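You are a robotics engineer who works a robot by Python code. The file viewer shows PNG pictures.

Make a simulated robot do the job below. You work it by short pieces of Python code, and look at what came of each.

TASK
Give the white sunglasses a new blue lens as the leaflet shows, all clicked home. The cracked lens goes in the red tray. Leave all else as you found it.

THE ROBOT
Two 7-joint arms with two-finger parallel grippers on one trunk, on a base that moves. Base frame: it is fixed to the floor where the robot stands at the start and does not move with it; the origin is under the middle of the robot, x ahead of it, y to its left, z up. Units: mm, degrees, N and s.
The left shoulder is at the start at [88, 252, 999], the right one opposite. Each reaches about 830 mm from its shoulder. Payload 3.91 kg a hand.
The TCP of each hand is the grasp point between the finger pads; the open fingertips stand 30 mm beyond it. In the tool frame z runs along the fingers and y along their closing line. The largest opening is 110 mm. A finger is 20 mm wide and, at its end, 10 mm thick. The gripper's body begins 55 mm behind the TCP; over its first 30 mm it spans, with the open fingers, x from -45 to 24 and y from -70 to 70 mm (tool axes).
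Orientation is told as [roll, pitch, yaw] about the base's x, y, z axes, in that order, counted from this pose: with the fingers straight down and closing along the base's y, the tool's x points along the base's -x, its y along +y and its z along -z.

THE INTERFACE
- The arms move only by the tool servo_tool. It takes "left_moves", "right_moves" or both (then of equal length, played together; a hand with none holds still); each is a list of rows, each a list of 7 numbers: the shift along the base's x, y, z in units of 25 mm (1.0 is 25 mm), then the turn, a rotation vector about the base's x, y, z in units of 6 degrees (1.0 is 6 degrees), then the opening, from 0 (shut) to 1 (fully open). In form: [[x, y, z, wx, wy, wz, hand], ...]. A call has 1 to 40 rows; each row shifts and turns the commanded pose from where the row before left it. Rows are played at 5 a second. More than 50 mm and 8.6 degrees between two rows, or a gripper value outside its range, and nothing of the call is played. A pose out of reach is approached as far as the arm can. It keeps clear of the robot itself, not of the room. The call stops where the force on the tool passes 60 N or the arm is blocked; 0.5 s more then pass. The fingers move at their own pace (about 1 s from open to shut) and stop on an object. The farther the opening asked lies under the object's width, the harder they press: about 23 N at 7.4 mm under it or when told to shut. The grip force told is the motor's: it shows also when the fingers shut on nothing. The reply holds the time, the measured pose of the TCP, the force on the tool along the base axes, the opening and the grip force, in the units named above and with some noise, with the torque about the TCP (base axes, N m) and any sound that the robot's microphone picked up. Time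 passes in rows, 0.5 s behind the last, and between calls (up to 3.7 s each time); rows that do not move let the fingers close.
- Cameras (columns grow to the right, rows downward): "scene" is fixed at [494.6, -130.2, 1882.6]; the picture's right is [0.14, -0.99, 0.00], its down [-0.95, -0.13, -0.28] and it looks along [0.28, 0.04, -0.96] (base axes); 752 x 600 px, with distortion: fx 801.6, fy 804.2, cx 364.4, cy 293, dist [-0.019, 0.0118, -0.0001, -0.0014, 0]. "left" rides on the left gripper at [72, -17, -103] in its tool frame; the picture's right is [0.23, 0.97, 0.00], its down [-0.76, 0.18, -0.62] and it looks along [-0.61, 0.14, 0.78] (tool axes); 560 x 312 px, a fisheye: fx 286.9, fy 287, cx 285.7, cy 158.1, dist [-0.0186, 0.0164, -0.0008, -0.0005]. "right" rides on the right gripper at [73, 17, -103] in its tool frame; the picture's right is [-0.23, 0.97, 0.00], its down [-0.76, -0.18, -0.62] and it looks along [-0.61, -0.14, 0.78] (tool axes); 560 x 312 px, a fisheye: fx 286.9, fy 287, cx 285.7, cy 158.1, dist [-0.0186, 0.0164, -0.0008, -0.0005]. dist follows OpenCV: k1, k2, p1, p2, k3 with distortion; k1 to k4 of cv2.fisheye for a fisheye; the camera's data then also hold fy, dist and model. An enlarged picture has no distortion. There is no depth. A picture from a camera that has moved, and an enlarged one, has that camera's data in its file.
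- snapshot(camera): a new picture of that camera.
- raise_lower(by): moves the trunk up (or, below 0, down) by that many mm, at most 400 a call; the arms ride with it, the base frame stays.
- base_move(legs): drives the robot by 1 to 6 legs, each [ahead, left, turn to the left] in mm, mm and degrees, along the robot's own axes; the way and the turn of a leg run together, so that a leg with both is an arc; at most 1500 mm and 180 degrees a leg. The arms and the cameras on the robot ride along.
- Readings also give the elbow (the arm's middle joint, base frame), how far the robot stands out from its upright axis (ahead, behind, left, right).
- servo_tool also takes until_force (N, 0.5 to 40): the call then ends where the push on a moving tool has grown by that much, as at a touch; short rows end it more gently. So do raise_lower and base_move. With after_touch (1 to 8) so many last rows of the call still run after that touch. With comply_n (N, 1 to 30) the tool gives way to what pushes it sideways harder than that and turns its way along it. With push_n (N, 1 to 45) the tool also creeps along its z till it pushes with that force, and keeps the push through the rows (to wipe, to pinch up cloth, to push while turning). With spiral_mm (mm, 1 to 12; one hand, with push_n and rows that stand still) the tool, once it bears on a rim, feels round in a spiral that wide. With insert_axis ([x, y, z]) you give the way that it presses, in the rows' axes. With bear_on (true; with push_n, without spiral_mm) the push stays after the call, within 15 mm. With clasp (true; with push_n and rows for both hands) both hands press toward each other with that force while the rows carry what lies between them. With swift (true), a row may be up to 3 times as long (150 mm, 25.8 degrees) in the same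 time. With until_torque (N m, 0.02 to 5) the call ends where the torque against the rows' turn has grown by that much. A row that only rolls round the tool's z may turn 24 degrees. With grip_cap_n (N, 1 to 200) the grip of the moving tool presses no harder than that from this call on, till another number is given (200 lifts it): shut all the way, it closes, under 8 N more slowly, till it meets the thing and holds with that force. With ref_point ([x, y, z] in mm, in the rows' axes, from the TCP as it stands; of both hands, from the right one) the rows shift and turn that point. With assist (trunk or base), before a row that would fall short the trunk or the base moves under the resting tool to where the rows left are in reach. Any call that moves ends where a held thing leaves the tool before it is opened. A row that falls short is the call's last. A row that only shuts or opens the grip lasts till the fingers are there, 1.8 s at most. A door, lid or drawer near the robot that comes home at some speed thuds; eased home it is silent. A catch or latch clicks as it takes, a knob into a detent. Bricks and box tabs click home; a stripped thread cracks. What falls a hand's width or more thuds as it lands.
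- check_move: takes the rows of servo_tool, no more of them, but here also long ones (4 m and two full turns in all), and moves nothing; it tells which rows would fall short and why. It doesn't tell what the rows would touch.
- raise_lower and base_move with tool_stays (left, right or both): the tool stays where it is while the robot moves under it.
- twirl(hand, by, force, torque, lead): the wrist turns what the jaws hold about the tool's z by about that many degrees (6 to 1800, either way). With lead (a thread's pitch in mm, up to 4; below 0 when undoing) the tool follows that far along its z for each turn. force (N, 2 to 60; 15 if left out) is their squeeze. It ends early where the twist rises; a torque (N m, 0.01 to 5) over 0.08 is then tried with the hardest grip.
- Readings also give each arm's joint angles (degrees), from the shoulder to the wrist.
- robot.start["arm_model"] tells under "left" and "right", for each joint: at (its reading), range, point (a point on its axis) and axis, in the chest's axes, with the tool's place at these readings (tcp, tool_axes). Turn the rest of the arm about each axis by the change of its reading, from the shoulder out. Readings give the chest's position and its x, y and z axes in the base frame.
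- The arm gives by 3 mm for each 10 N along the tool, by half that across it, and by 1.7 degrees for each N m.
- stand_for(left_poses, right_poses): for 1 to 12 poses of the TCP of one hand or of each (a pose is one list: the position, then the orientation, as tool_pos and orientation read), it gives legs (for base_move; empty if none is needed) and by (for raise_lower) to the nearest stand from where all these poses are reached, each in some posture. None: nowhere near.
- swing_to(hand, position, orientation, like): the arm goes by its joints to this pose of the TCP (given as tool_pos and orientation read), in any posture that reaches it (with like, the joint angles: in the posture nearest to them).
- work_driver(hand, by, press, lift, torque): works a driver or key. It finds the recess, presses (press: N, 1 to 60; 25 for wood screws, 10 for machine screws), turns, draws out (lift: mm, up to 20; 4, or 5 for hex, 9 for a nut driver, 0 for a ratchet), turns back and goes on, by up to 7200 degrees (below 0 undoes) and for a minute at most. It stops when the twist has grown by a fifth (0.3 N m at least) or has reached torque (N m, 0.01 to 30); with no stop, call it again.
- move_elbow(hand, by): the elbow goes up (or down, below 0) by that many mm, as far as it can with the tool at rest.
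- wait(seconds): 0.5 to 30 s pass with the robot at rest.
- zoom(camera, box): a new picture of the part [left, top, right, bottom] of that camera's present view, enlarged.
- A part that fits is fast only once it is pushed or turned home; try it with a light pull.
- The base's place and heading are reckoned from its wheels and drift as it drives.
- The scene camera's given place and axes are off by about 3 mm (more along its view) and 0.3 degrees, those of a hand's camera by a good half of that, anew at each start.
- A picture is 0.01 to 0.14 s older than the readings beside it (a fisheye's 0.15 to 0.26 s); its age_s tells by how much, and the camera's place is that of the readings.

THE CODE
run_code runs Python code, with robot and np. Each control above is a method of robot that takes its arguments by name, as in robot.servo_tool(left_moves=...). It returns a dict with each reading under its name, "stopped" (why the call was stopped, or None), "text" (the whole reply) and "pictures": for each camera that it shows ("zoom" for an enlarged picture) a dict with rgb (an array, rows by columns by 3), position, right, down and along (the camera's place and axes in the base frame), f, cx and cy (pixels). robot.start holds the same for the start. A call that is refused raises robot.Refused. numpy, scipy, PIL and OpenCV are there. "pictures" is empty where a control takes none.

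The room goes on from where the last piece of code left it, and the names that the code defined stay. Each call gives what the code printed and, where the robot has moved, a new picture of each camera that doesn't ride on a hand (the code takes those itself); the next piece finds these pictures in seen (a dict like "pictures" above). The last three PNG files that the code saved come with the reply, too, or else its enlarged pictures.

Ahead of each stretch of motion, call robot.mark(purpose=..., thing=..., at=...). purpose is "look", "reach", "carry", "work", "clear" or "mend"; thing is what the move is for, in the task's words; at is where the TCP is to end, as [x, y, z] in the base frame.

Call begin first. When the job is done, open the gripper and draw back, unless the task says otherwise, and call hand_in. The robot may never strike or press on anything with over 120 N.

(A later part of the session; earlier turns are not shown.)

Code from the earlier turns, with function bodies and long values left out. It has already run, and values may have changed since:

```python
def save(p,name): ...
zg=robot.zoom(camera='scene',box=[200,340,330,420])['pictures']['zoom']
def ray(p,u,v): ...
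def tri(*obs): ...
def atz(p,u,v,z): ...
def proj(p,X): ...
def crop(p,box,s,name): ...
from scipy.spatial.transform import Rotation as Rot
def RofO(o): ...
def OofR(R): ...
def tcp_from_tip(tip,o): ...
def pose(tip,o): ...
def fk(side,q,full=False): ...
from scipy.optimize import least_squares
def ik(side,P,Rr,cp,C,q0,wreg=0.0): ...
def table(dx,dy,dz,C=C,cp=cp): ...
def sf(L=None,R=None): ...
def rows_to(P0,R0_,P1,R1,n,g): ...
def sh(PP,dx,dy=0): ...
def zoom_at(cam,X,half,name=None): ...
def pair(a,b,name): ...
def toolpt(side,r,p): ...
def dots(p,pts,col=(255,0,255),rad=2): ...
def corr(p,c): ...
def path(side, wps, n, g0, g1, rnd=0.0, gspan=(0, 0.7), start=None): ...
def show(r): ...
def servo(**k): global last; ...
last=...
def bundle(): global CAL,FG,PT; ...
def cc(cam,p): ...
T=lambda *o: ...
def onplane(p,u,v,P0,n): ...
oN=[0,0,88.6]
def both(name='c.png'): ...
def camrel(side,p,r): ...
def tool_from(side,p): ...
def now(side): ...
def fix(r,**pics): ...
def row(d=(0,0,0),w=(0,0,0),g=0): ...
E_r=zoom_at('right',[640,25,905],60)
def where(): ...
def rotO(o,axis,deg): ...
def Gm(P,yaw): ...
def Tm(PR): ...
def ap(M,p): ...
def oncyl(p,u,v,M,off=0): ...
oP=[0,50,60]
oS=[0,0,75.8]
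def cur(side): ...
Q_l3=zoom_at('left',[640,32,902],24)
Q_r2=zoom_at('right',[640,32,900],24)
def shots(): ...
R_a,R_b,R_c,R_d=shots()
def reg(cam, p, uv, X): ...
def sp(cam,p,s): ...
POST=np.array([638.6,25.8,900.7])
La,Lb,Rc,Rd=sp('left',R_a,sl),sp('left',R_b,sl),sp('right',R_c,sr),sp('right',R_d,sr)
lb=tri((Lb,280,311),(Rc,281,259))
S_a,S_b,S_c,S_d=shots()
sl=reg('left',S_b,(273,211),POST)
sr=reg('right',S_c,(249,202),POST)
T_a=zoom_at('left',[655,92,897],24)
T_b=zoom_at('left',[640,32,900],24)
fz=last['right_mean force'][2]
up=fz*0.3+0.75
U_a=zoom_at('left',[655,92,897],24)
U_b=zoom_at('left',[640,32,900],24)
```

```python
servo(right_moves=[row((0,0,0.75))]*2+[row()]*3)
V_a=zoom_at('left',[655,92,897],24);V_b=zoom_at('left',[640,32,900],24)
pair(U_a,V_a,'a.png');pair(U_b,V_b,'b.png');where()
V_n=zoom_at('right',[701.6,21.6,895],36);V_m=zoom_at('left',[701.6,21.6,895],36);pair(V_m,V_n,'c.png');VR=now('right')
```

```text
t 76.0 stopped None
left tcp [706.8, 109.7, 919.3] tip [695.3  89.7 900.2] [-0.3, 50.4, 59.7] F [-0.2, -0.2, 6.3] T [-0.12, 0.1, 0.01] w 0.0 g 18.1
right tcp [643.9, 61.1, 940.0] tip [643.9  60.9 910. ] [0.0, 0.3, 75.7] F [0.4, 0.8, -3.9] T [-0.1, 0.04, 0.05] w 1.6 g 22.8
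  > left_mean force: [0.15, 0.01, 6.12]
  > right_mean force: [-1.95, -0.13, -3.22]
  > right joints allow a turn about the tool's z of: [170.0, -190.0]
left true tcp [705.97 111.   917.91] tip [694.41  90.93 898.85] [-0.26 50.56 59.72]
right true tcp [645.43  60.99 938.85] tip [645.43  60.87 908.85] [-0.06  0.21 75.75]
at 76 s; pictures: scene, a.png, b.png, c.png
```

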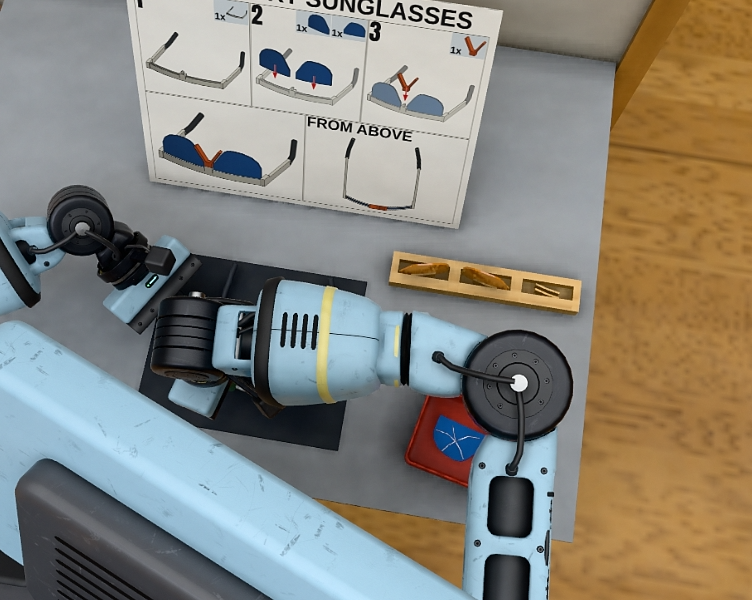

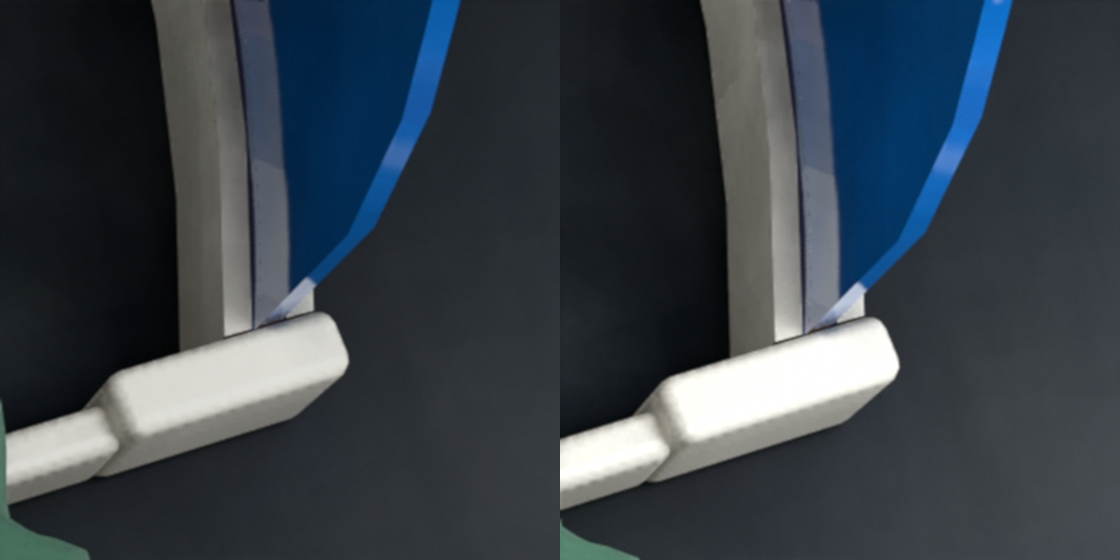

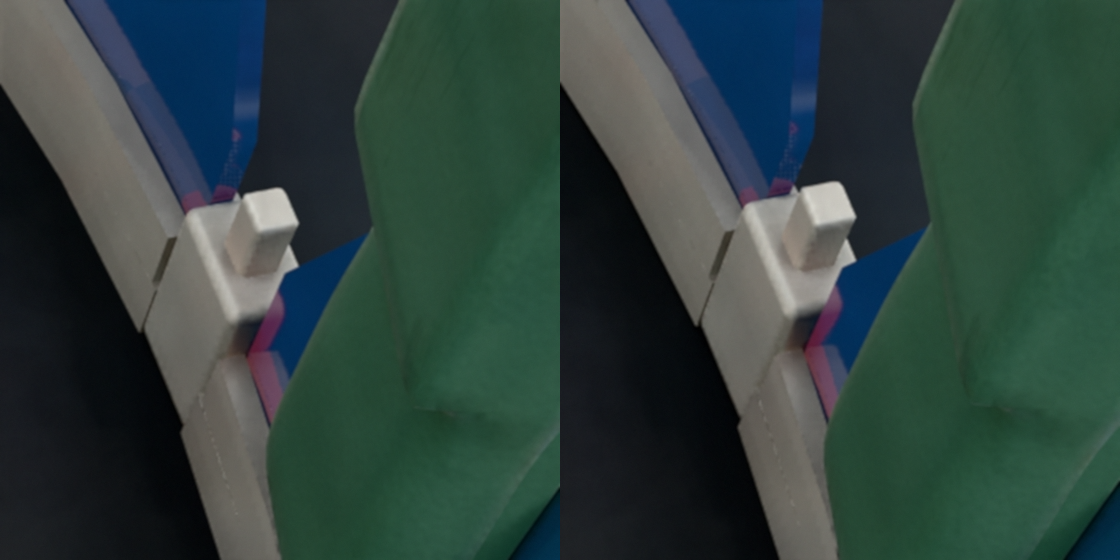

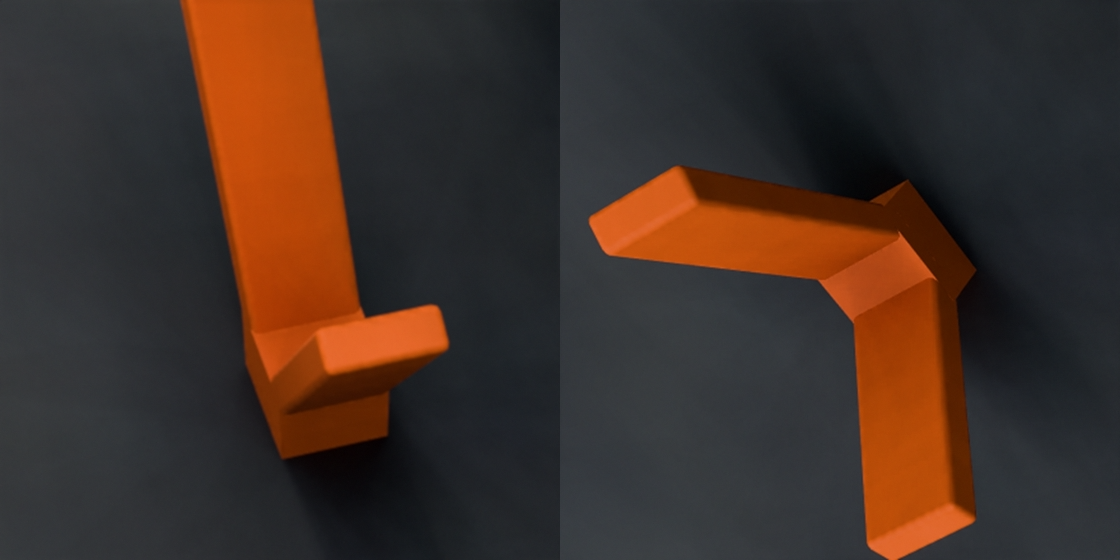

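```python
q=cc('right',V_n)
vf=np.array([atz(q,u,v,889.2) for u,v in [(259,279),(339,235),(375,277),(294,320)]]);print(vf,vf.mean(0))
ft=[atz(q,u,v,881.8) for u,v in [(348,179),(417,270)]];print(ft)
tips=[atz(q,u,v,910.2) for u,v in [(27,218),(119,164),(416,521)]];print(tips,np.degrees(np.arctan2(tips[2][0]-tips[1][0],tips[2][1]-tips[1][1])))
print(T(('left',V_m,252,333),('right',V_n,259,279)),T(('left',V_m,387,435),('right',V_n,417,270)))
NP=vf.mean(0)
robot.mark(purpose='clear',thing='new blue lens',at=[644.8,61,938.4])
servo(right_moves=[row((-0.3,0,-1.4),g=0),row(g=10),row(g=24)])
gn=pose([NP[0],NP[1],886.2],oN)
robot.mark(purpose='reach',thing='nose piece',at=gn[:3])
st=(VR[0]+[-0.1,0,-0.4],cur('right')[1])
rows=path('right',[pose([645.3,61,952],oS),pose([NP[0],NP[1],935],oN),gn],17,24,24,rnd=14,start=st)
ck=robot.check_move(right_moves=rows)['text'];print(ck)
if ck.startswith('every') and np.linalg.norm(NP[:2]-[701.6,21.6])<3: servo(right_moves=rows)
both();where();WR=now('right')
W_l=zoom_at('left',[701,22,895],45);W_r=zoom_at('right',[701,22,892],50);pair(W_l,W_r,'a.png')
W_b=zoom_at('left',[640,28,900],24);W_c=zoom_at('right',[639,26,897],24);pair(W_b,W_c,'b.png')
```

```text
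[[709.18  18.88 889.2 ]
 [699.22  19.04 889.2 ]
 [699.02  23.87 889.2 ]
 [709.14  23.67 889.2 ]] [704.14  21.37 889.2 ]
[array([698.76,  16.25, 881.8 ]), array([698.94,  26.64, 881.8 ])]
[array([709.01,   2.91, 910.2 ]), array([698.9 ,   3.11, 910.2 ]), array([699.73,  40.04, 910.2 ])] 1.2939418572462928
(array([707.2,  19.4, 890.6]), [1.2, 1.2]) (array([697.2,  27.1, 883.2]), [1.1, 1.1])
t 77.1 stopped None
left tcp [706.7, 109.7, 919.3] tip [695.2  89.7 900.2] [-0.3, 50.4, 59.7] F [-0.4, -0.2, 5.9] T [-0.13, 0.03, 0.01] w 0.0 g 18.2
right tcp [643.5, 61.1, 939.4] tip [643.5  61.  909.4] [-0.1, 0.2, 75.7] F [0.3, -0.1, -0.4] T [-0.03, -0.04, -0.01] w 24.4 g 0.0
  > left_mean force: [0.36, 0.35, 5.96]
  > right_mean force: [-0.1, 0.02, -0.11]
  > right joints allow a turn about the tool's z of: [170.0, -190.0]
every row is in reach
t 80.8 stopped None
left tcp [706.7, 109.7, 919.3] tip [695.2  89.7 900.2] [-0.3, 50.4, 59.7] F [0.1, -0.6, 5.4] T [-0.06, 0.04, -0.03] w 0.0 g 17.8
right tcp [702.8, 21.9, 916.1] tip [702.7  21.9 886.1] [0.1, 0.0, 88.4] F [0.2, 0.0, 0.4] T [0.0, 0.02, -0.01] w 24.4 g 0.0
  > right joints allow a turn about the tool's z of: [180.0, -160.0]
left true tcp [705.79 110.93 917.9 ] tip [694.23  90.86 898.83] [-0.26 50.55 59.72]
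right true tcp [703.45  22.06 916.08] tip [703.41  22.1  886.08] [ 0.08 -0.08 88.43]
at 81 s; pictures: scene, c.png, a.png, b.png
```

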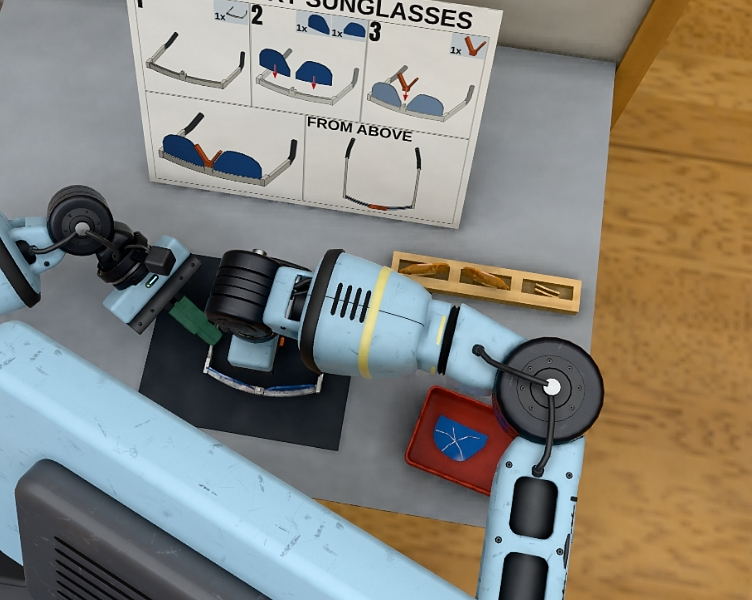

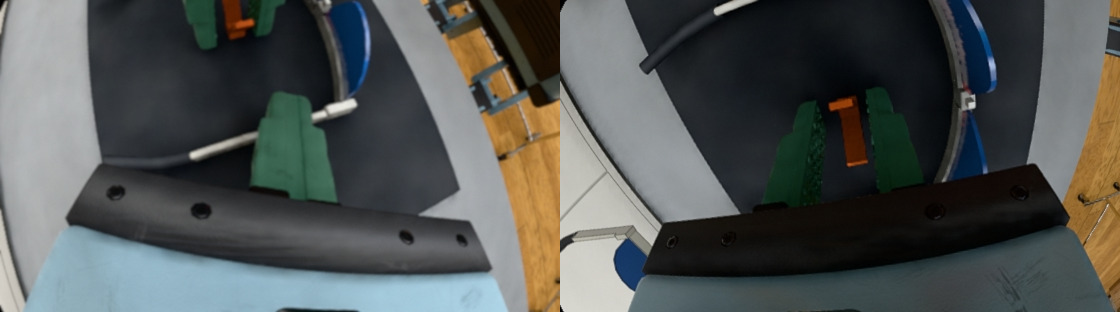

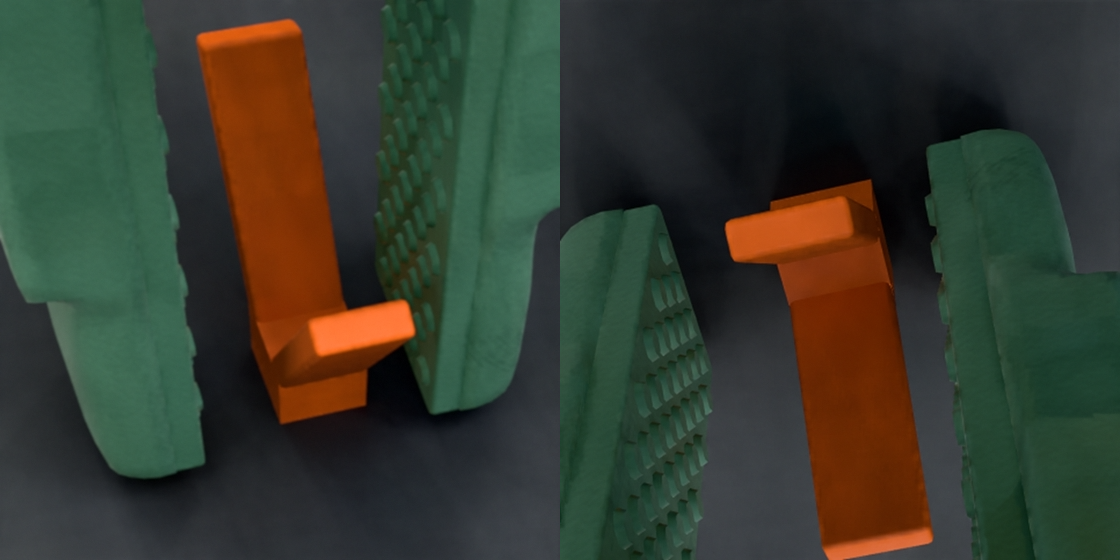

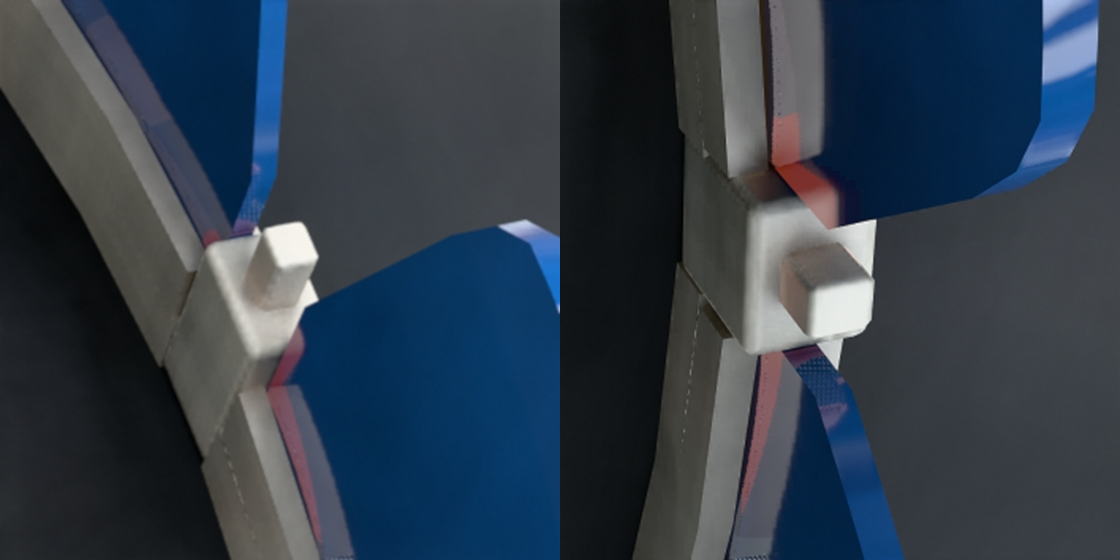

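```python
Ti=np.linalg.inv(Tm(WR));q=cc('right',W_r)
vf=np.array([atz(q,u,v,889) for u,v in [(230,306),(330,284)]]);print('V left edge',[ap(Ti,x) for x in vf])
ft=np.array([atz(q,u,v,881.6) for u,v in [(210,202),(312,180)]]);print('foot R edge',[ap(Ti,x) for x in ft],ft)
print('wing L tip',T(('left',W_l,316,357),('right',W_r,268,562)),T(('left',W_l,417,338),('right',W_r,374,543)))
print('post',T(('left',W_b,290,245),('right',W_c,280,310)),atz(cc('right',W_c),280,310,900.5))
X_s=zoom_at('scene',[650,25,890],66,'a.png')
Wq=robot.zoom(camera='right',box=[330,0,470,190])['pictures']['zoom'];save(Wq,'b.png')
```

```text
V left edge [array([-2.76, -3.09, 27.08]), array([-2.56,  7.1 , 27.1 ])]
foot R edge [array([ 5.11, -3.35, 34.47]), array([ 5.16,  7.1 , 34.48])] [[706.6   16.91 881.6 ]
 [696.16  17.15 881.6 ]]
wing L tip (array([706.6,  40.2, 910.7]), [0.2, 0.2]) (array([696.5,  40.6, 910.6]), [0.1, 0.1])
post (array([638.6,  25.5, 900.8]), [0.1, 0.1]) [638.4  25.7 900.5]
at 81 s; pictures: a.png, b.png
```

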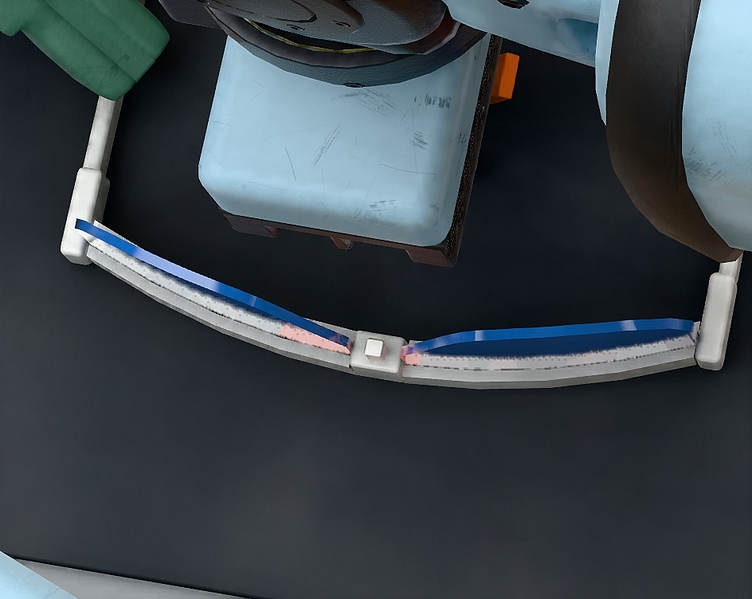

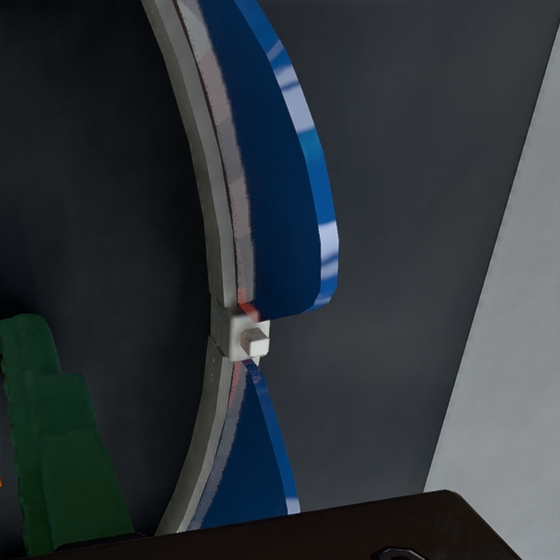

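```python
h1,h2=atz(cc('scene',X_s),73,254,893),atz(cc('scene',X_s),711,361,893);fy=-np.degrees(np.arctan2(h1[0]-h2[0],h1[1]-h2[1]));print(h1,h2,fy)
h1,h2=atz(cc('scene',X_s),90,169,893),atz(cc('scene',X_s),724,273,893);fy2=-np.degrees(np.arctan2(h1[0]-h2[0],h1[1]-h2[1]));print(h1,h2,fy2)
oN2=[0,0,90+(fy+fy2)/2]
robot.mark(purpose='reach',thing='nose piece',at=[701.5,22.1,916.1])
servo(right_moves=[row((-1.95,0.05,0),g=19),row(g=14),row(g=0),row(),row(),row()])
Y_r=zoom_at('right',[701,22,892],50);Y_l=zoom_at('left',[701,22,895],45)
if 9<last['right_gripper_width']<10.6:
    st=(WR[0]+[-1.95,0.05,0],cur('right')[1])
    hv=pose([638.55,25.45,908.2],oN2)
    robot.mark(purpose='carry',thing='nose piece',at=hv[:3])
    rows=path('right',[pose([701.4,22.2,924],oN2),pose([638.55,25.45,926],oN2),hv],14,0,0,rnd=12,start=st)
    servo(right_moves=rows)
where();ZR=now('right')
Z_l=zoom_at('left',[639,28,908],32);Z_r=zoom_at('right',[639,22,902],32);pair(Z_l,Z_r,'a.png')
Z_r2=zoom_at('right',[639,25,910],60);pair(E_r,Z_r2,'b.png')
```

```text
[651.56  96.06 893.  ] [647.97 -47.45 893.  ] -1.4313392942112393
[670.88  96.07 893.  ] [667.68 -47.22 893.  ] -1.2814143673601852
t 82.3 stopped None
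left tcp [706.7, 109.7, 919.3] tip [695.2  89.7 900.2] [-0.3, 50.4, 59.7] F [0.8, -0.3, 6.3] T [-0.07, 0.06, -0.04] w 0.0 g 18.3
right tcp [700.8, 22.2, 915.0] tip [700.7  22.3 885. ] [0.1, -0.1, 88.4] F [0.6, 0.4, 0.4] T [0.03, 0.01, -0.02] w 9.9 g 23.1
  > left_mean force: [0.38, 0.26, 6.27]
  > right_mean force: [-0.01, -0.35, 0.12]
  > right joints allow a turn about the tool's z of: [180.0, -160.0]
t 85.4 stopped None
left tcp [706.6, 109.7, 919.3] tip [695.1  89.7 900.2] [-0.3, 50.4, 59.7] F [0.0, 0.7, 6.1] T [-0.07, 0.05, -0.02] w 0.0 g 18.1
right tcp [636.6, 24.7, 936.3] tip [636.6  24.8 906.3] [0.0, -0.1, 88.9] F [1.7, 0.7, -0.3] T [0.01, -0.01, 0.0] w 9.9 g 22.8
  > right joints allow a turn about the tool's z of: [190.0, -170.0]
left true tcp [705.79 110.92 917.9 ] tip [694.23  90.85 898.84] [-0.26 50.55 59.72]
right true tcp [638.48  24.04 937.19] tip [638.49  24.04 907.19] [-0.02  0.02 88.93]
at 85 s; pictures: scene, a.png, b.png
```

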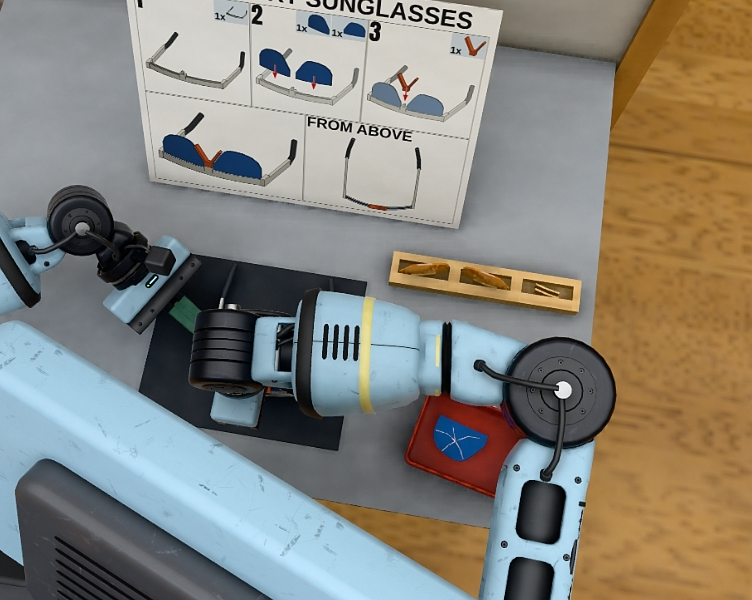

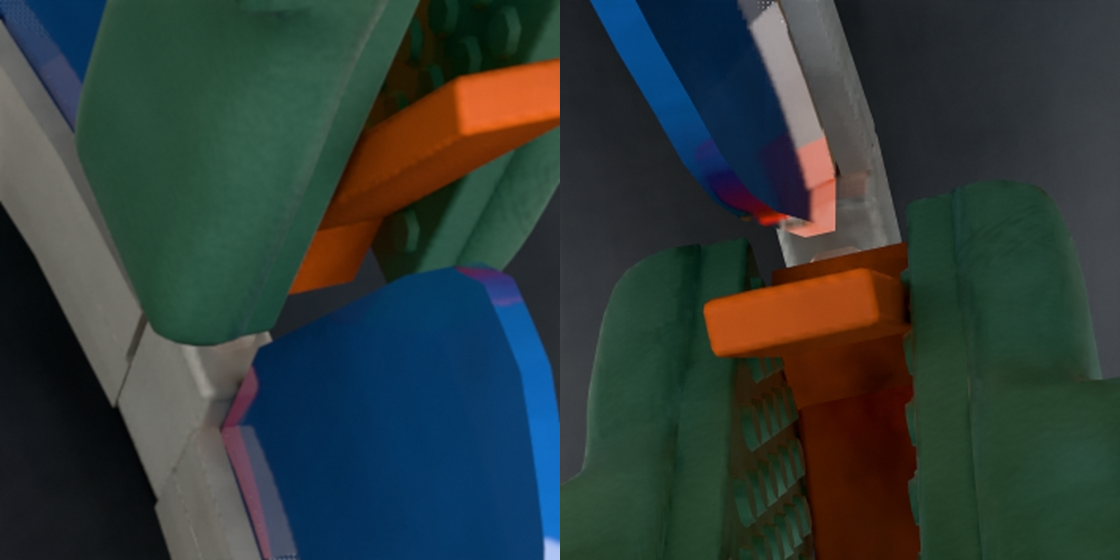

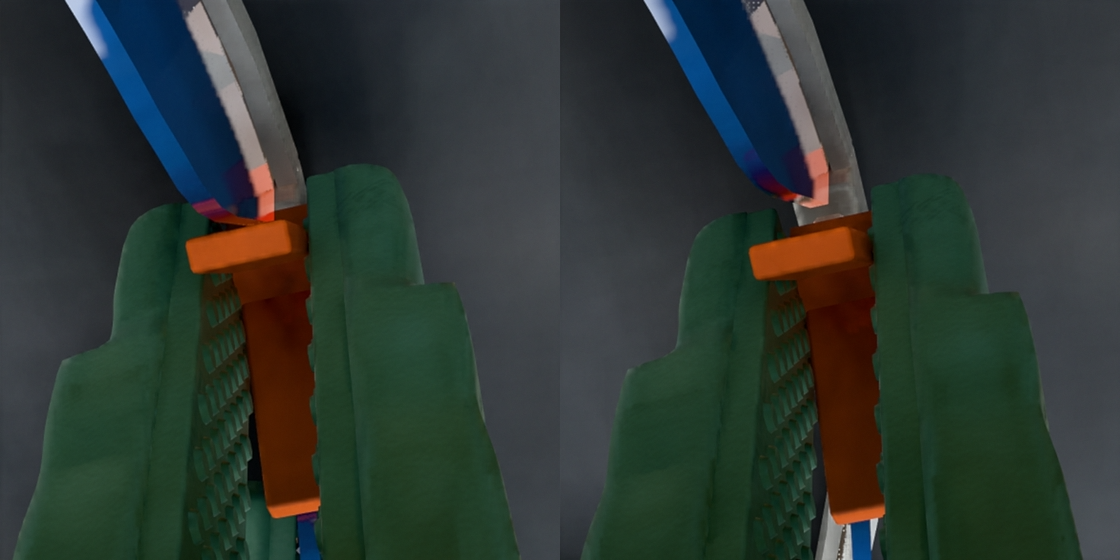

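```python
crop(Z_r,(190,110,370,290),3,'a.png');crop(Q_r2,(150,30,330,210),3,'b.png')
print('left reg',atz(cc('left',W_b),162,366,881.8),atz(cc('left',Z_l),117,408,881.8),atz(cc('left',Q_l3),135,353,881.8))
print('left reg',atz(cc('left',W_b),201,461,881.8),atz(cc('left',Z_l),155,501,881.8),atz(cc('left',Q_l3),172,448,881.8))
POST2=np.array([638.6,25.5,900.8]);dP=POST2-POST
FR=[(atz(cc('right',Q_r2),*a,z)+dP,b) for a,z,b in [((277,65),892.55,(309,172)),((291,52),881.8,(314,133)),((241,83),892.55,(276,175)),((257,157),896,(273,250))]]
Rn=Rot.from_euler('z',-1.1,degrees=True).as_matrix()
NM=[('left',Z_l,[-5.1,5.1,0],(355,281)),('left',Z_l,[5.05,18.22,28.3],(461,138)),('left',Z_l,[5.05,15.15,29.7],(454,77)),
('right',Z_r,[5.1,-5.1,0],(212,271)),('right',Z_r,[5.05,-18.22,28.3],(143,303)),('right',Z_r,[-5.05,-18.22,28.3],(311,266)),('right',Z_r2,[5.05,18.22,28.3],(275,526)),('right',Z_r,[5.05,2.3,7.4],(241,409))]
def f(x):
    qr=sp('right',Z_r,x[3:]);res=[]
    for X,uv in FR: res+=list((proj(qr,X)-uv)/2)
    for c,p,m,uv in NM: res+=list((proj(sp(c,p,x[3:] if c=='right' else 0),x[:3]+Rn@m)-uv)/2)
    return np.r_[res,x[3:]/1.2]
s=least_squares(f,[638.6,25.5,903.5,0,0,0]);print(s.x,s.fun.round(1));print('to go',POST2-s.x[:3])
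```

```text
left reg [642.37  19.95 881.8 ] [642.34  20.11 881.8 ] [641.94  20.61 881.8 ]
left reg [642.63  29.82 881.8 ] [642.61  29.77 881.8 ] [642.38  30.42 881.8 ]
[637.04  24.99 904.69  -1.47   1.15  -0.08] [ 1.3  0.5 -0.8 -1.9 -0.4  2.3  2.5  0.2  1.  -0.   1.1 -0.3  0.3  0.9  0.9  0.5 -0.5 -1.1 -0.1 -0.2 -0.4 -0.9 -2.1  0.7 -1.2  1.  -0.1]
to go [ 1.56  0.51 -3.89]
at 85 s; pictures: a.png, b.png
```

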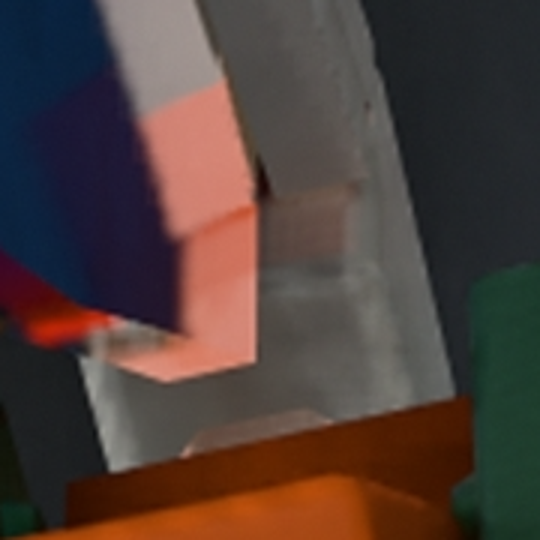

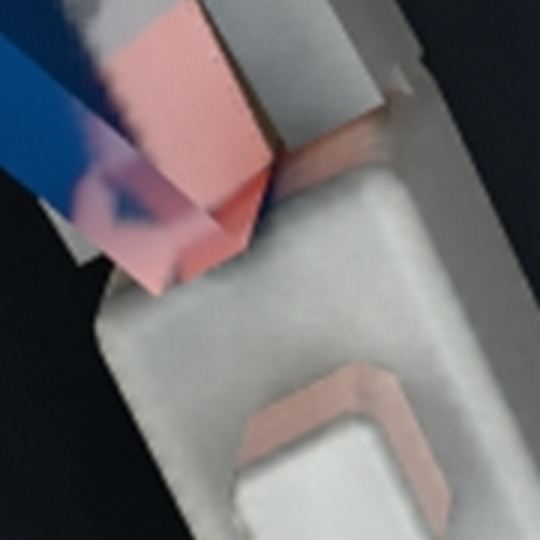

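```python
robot.mark(purpose='carry',thing='nose piece',at=[638.6,25.4,936.5])
servo(right_moves=[row((0.78,0.22,-1.2),(0,0,-0.12))]*2+[row()])
where()
A2_l=zoom_at('left',[639,28,908],32);A2_r=zoom_at('right',[639,22,902],32);pair(A2_l,A2_r,'a.png');crop(A2_r,(190,110,370,290),3,'b.png')
```

```text
t 86.2 stopped None
left tcp [706.6, 109.7, 919.3] tip [695.1  89.7 900.2] [-0.3, 50.4, 59.7] F [0.3, 0.0, 6.1] T [-0.08, 0.05, 0.0] w 0.0 g 18.0
right tcp [639.4, 24.8, 935.3] tip [639.4  24.9 905.3] [0.0, -0.1, 88.4] F [0.5, -0.5, -0.4] T [-0.02, -0.01, -0.04] w 9.9 g 22.9
  > right joints allow a turn about the tool's z of: [190.0, -170.0]
left true tcp [705.79 110.92 917.9 ] tip [694.22  90.85 898.84] [-0.26 50.55 59.72]
right true tcp [640.33  25.06 934.87] tip [640.35  25.09 904.87] [-0.04 -0.04 88.37]
at 86 s; pictures: scene, a.png, b.png
```

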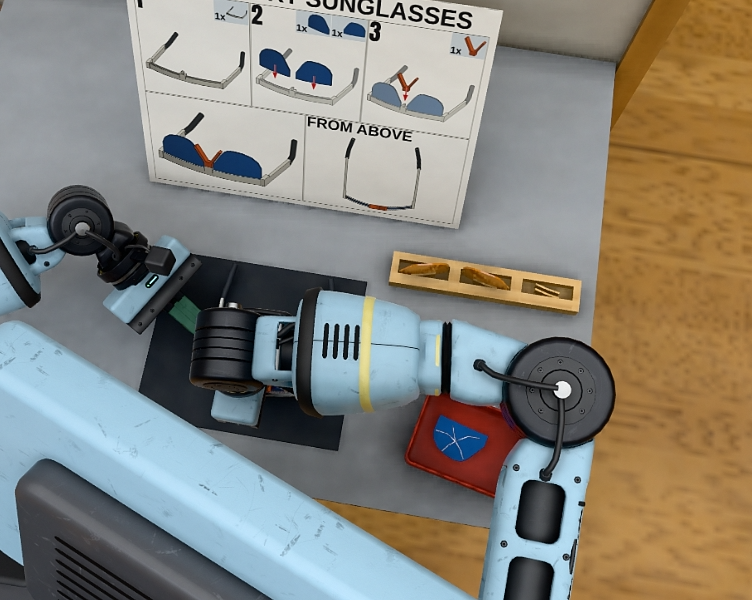

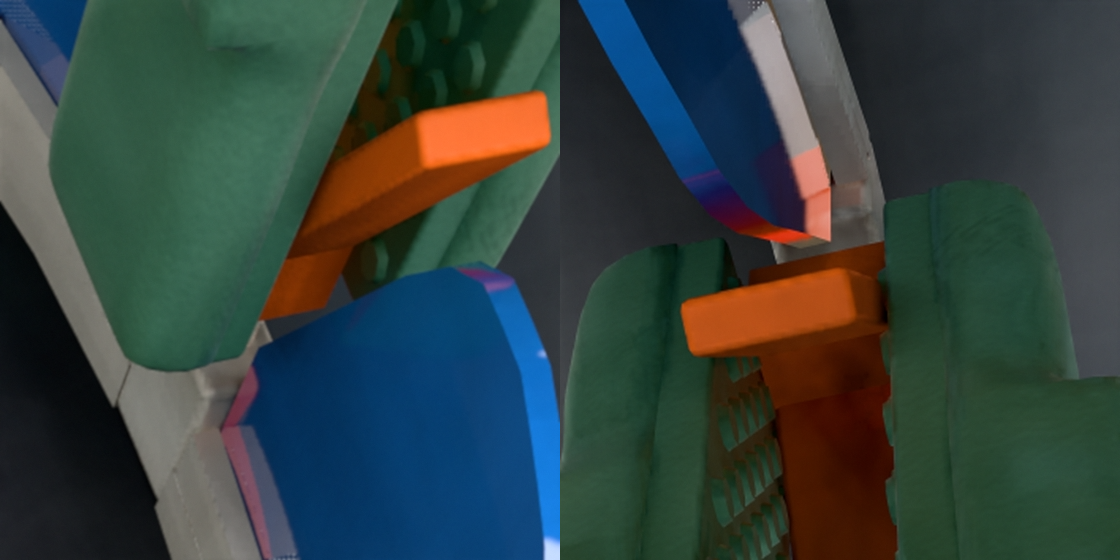

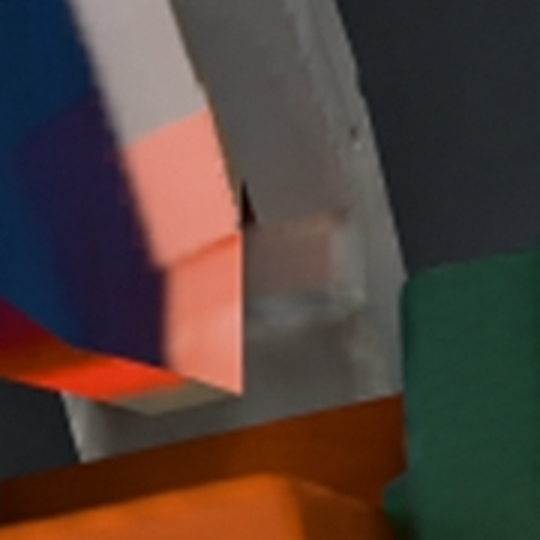

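```python
FR=[(atz(cc('right',Q_r2),*a,z)+dP,b) for a,z,b in [((277,65),892.55,(304,181)),((291,52),881.8,(309,138)),((241,83),892.55,(271,186))]]
Rn=Rot.from_euler('z',-1.4,degrees=True).as_matrix()
NM=[('left',A2_l,[-5.1,5.1,0],(326,306)),('left',A2_l,[5.05,18.22,28.3],(421,171)),('left',A2_l,[5.05,15.15,29.7],(414,111)),('left',A2_l,[-5.05,18.22,28.3],(553,145)),('left',A2_l,[-5.05,15.15,29.7],(545,88)),
('right',A2_r,[5.1,-5.1,0],(189,270)),('right',A2_r,[5.05,-18.22,28.3],(120,302)),('right',A2_r,[-5.05,-18.22,28.3],(288,265)),('right',A2_r,[5.05,2.3,7.4],(218,408))]
s=least_squares(f,[638.6,25.5,903.5,0,0,0]);print(s.x,s.fun.round(1));print('to go',POST2-s.x[:3])
```

```text
[638.76  25.   902.51  -1.76  -0.03   0.71] [ 3.8  1.1  1.8  0.7  2.2  1.9  1.   0.3  2.1 -0.4  1.2  0.7  1.3  0.7  1.5  0.7  0.2 -0.1 -1.8 -1.6 -1.9 -0.9 -2.7 -0.2 -1.5 -0.   0.6]
to go [-0.16  0.5  -1.71]
at 86 s; pictures: none, as the robot has not moved
```

```python
robot.mark(purpose='work',thing='nose piece',at=[638.7,25.4,930])
servo(right_moves=[row((-0.05,0.35,-0.4))]+[row((0,0,-1.0))]*9,until_force=4)
where()
A3_l=zoom_at('left',[639,28,908],32);A3_r=zoom_at('right',[639,22,902],32);pair(A3_l,A3_r,'a.png')
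A3_r2=zoom_at('right',[639,25,905],60);pair(E_r,A3_r2,'b.png')
```

```text
t 88.6 stopped stopped in row 9 (right hand): the force on the tool changed by as much as was asked; the commanded pose now lies on the row's line, as far along as the tool got
left tcp [706.7, 109.7, 919.2] tip [695.2  89.7 900.1] [-0.3, 50.4, 59.7] F [-0.6, -0.3, 6.0] T [-0.07, 0.04, -0.02] w 0.0 g 18.2
right tcp [638.2, 25.1, 930.1] tip [638.3  25.2 900.1] [-0.1, -0.1, 88.4] F [1.3, 0.7, -1.3] T [0.0, -0.05, -0.02] w 9.9 g 23.5
  > right joints allow a turn about the tool's z of: [190.0, -170.0]
  > heard: snap
  > stopped in row 9 (right hand): the force on the tool changed by as much as was asked; the commanded pose now lies on the row's line, as far along as the tool got
left true tcp [705.87 110.91 917.81] tip [694.31  90.83 898.75] [-0.26 50.56 59.72]
right true tcp [639.51  25.16 928.85] tip [639.58  25.2  898.85] [-0.12 -0.09 88.42]
at 89 s; pictures: scene, a.png, b.png
```

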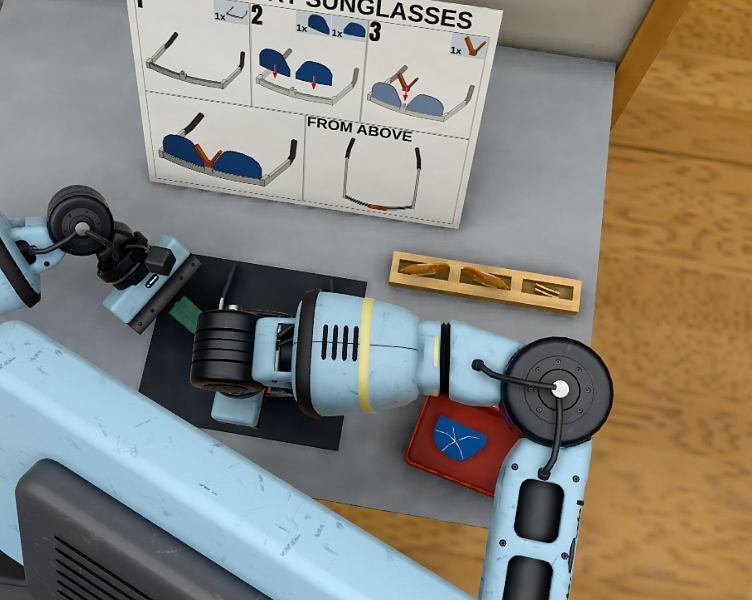

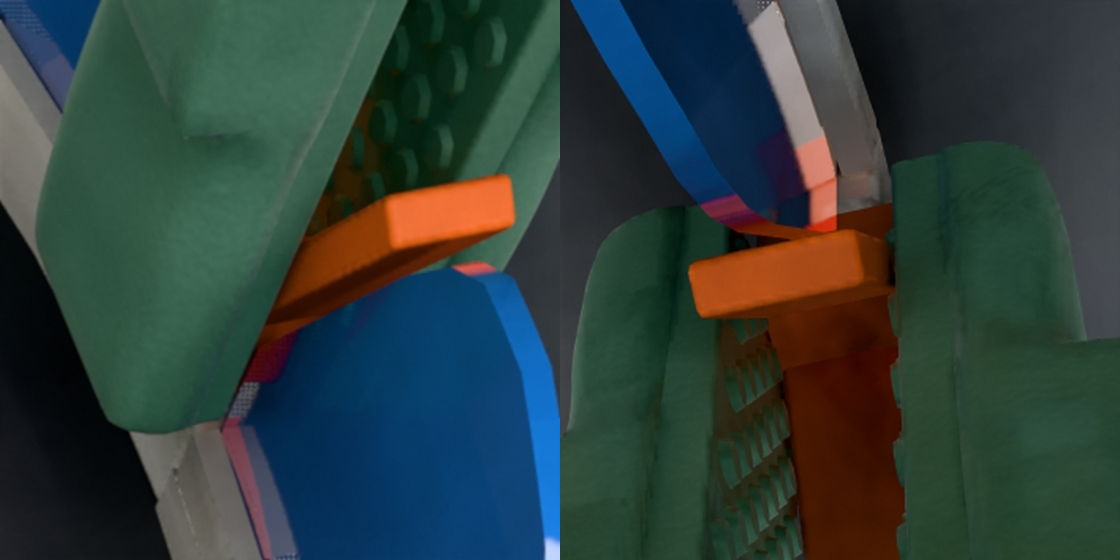

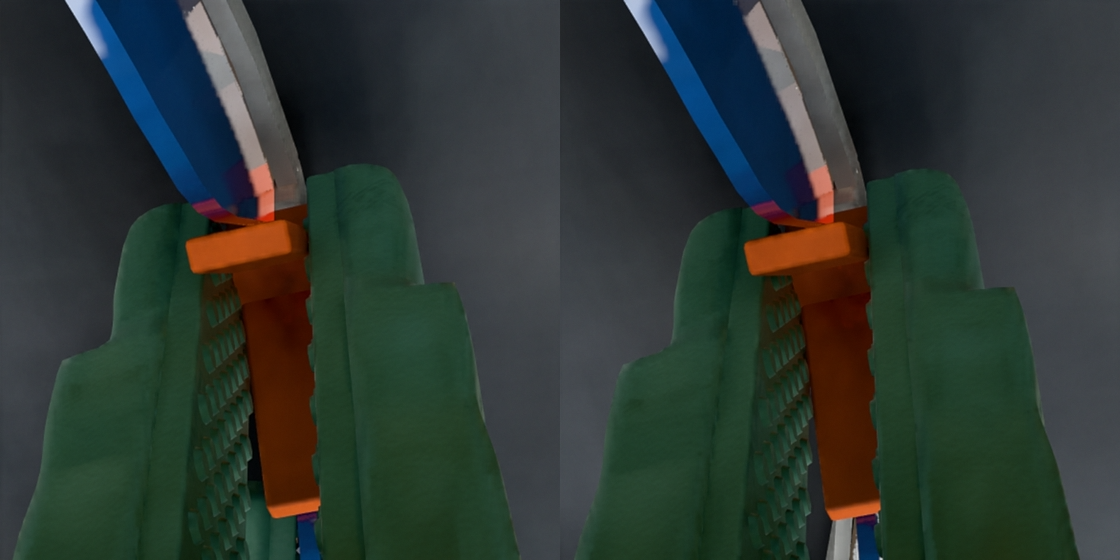

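```python
servo(right_moves=[row((0,0,-1.0))]*3+[row()]*2)
A4_r=zoom_at('right',[639,22,902],32);A4_l=zoom_at('left',[639,28,908],32)
servo(right_moves=[row((0,0,1.25))]*4+[row()]*3)
A5_r=zoom_at('right',[639,22,902],32);A5_l=zoom_at('left',[639,28,908],32)
pair(A4_r,A5_r,'a.png');pair(A4_l,A5_l,'b.png');where()
```

```text
t 89.6 stopped None
left tcp [706.3, 109.6, 919.3] tip [694.8  89.6 900.2] [-0.3, 50.4, 59.7] F [0.3, 0.5, 6.2] T [-0.1, 0.05, 0.0] w 0.0 g 18.1
right tcp [638.2, 25.1, 930.1] tip [638.2  25.2 900.1] [0.0, -0.1, 88.4] F [-2.0, -1.3, 7.1] T [-0.07, -0.01, -0.01] w 9.9 g 23.4
  > left_mean force: [-0.29, -0.03, 6.1]
  > right_mean force: [-1.61, -0.71, 6.6]
  > right joints allow a turn about the tool's z of: [190.0, -170.0]
t 91.1 stopped None
left tcp [706.6, 109.7, 919.3] tip [695.1  89.7 900.2] [-0.3, 50.4, 59.7] F [0.3, 0.0, 5.7] T [-0.13, 0.03, 0.01] w 0.0 g 17.9
right tcp [638.6, 25.0, 930.6] tip [638.5  24.9 900.6] [0.1, 0.2, 88.7] F [-0.7, -0.7, -1.4] T [-0.13, 0.02, 0.08] w 9.9 g 22.6
  > left_mean force: [0.02, -0.22, 5.99]
  > right_mean force: [-1.42, -0.05, -2.09]
  > right joints allow a turn about the tool's z of: [190.0, -180.0]
left true tcp [705.8  110.94 917.89] tip [694.24  90.87 898.83] [-0.26 50.54 59.72]
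right true tcp [639.66  24.97 930.21] tip [639.65  24.81 900.21] [ 0.01  0.31 88.5 ]
at 91 s; pictures: scene, a.png, b.png
```

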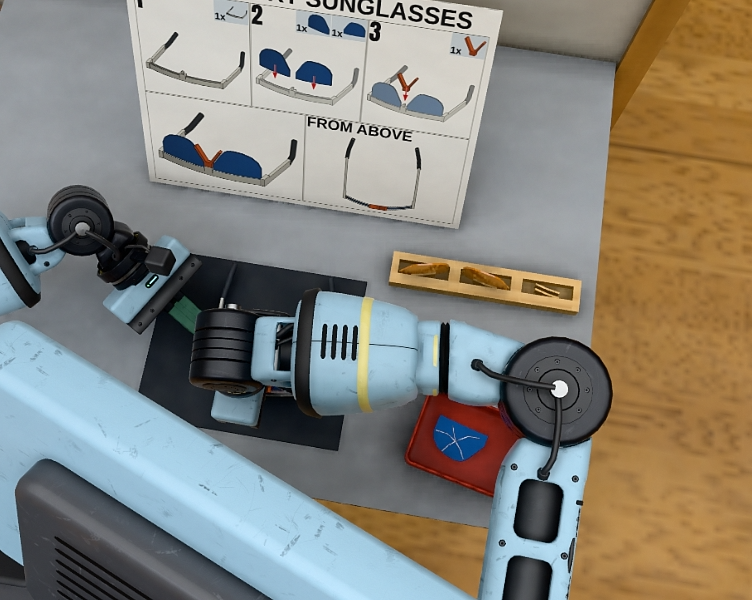

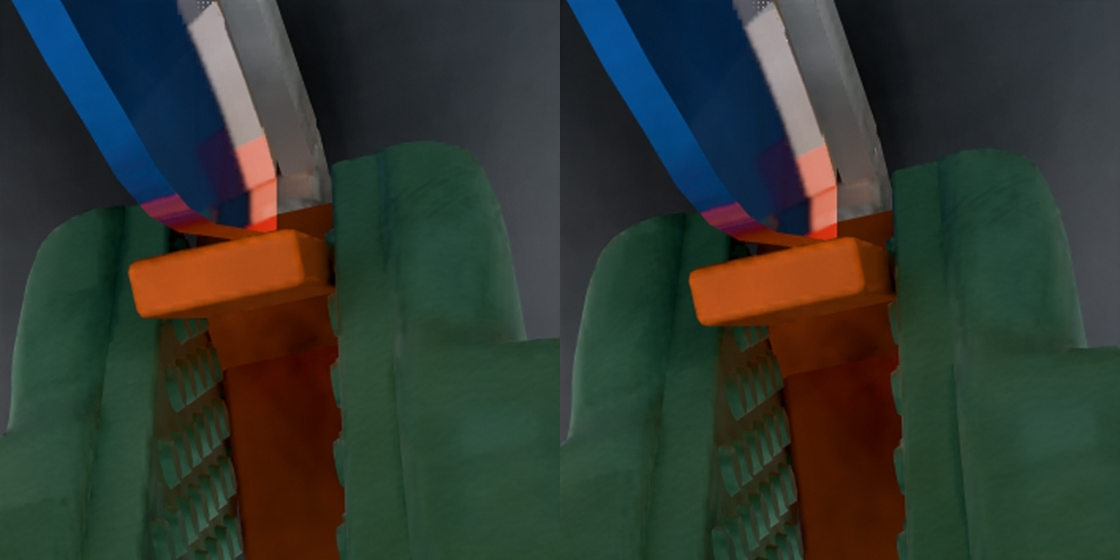

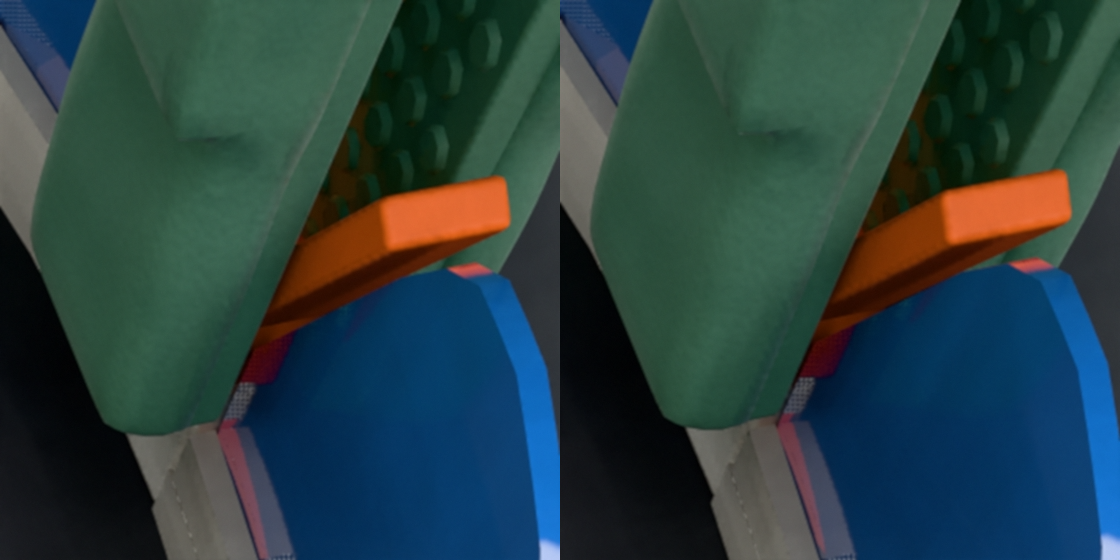

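```python
eR=pose([590,-150,1010],oN);eL=pose([680,190,1000],oP)
robot.mark(purpose='clear',thing='white sunglasses',at=eR[:3])
servo(right_moves=[row((-0.2,0,-1.7),g=0),row(g=16),row(g=30)])
Lr=path('left',[pose([696,95,950],oP),eL],16,0,110,rnd=20,gspan=(0.42,1))
Rr_=path('right',[pose([639,25,975],oN),eR],16,30,110,rnd=25,gspan=(0.4,1))
ck=robot.check_move(left_moves=Lr,right_moves=Rr_)['text'];print(ck)
if ck.startswith('every'): servo(left_moves=Lr,right_moves=Rr_)
z=robot.zoom(camera='scene',box=[200,340,330,420])['pictures']['zoom'];pair(zg,z,'a.png')
a=zoom_at('right',[645,25,905],50);b=zoom_at('left',[645,35,905],60);pair(b,a,'b.png')
z=robot.zoom(camera='scene',box=[360,230,620,520])['pictures']['zoom'];save(z,'c.png')
```

```text
t 92.2 stopped None
left tcp [706.7, 109.7, 919.3] tip [695.2  89.7 900.2] [-0.3, 50.4, 59.7] F [1.2, -0.6, 5.8] T [-0.07, 0.09, -0.03] w 0.0 g 18.2
right tcp [638.5, 24.9, 930.3] tip [638.5  25.  900.3] [0.0, -0.2, 88.6] F [-0.1, -0.6, 0.3] T [0.01, 0.01, 0.02] w 29.7 g 0.1
  > left_mean force: [-0.19, 0.03, 6.15]
  > right_mean force: [-0.18, -0.26, 0.14]
  > right joints allow a turn about the tool's z of: [190.0, -170.0]
every row is in reach
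t 95.9 stopped None
left tcp [690.0, 209.6, 1017.4] tip [678.6 189.7 998. ] [0.2, 49.8, 60.3] F [0.5, 0.4, -0.5] T [0.0, 0.01, -0.01] w 109.7 g 0.1
right tcp [590.0, -149.9, 1040.3] tip [ 589.9 -149.8 1010.3] [0.1, -0.1, 88.6] F [0.2, -0.7, 0.2] T [0.02, -0.01, -0.01] w 109.9 g 0.1
  > left joints allow a turn about the tool's z of: [100.0, -280.0]
  > right joints allow a turn about the tool's z of: [180.0, -180.0]
at 96 s; pictures: scene, a.png, b.png, c.png
```

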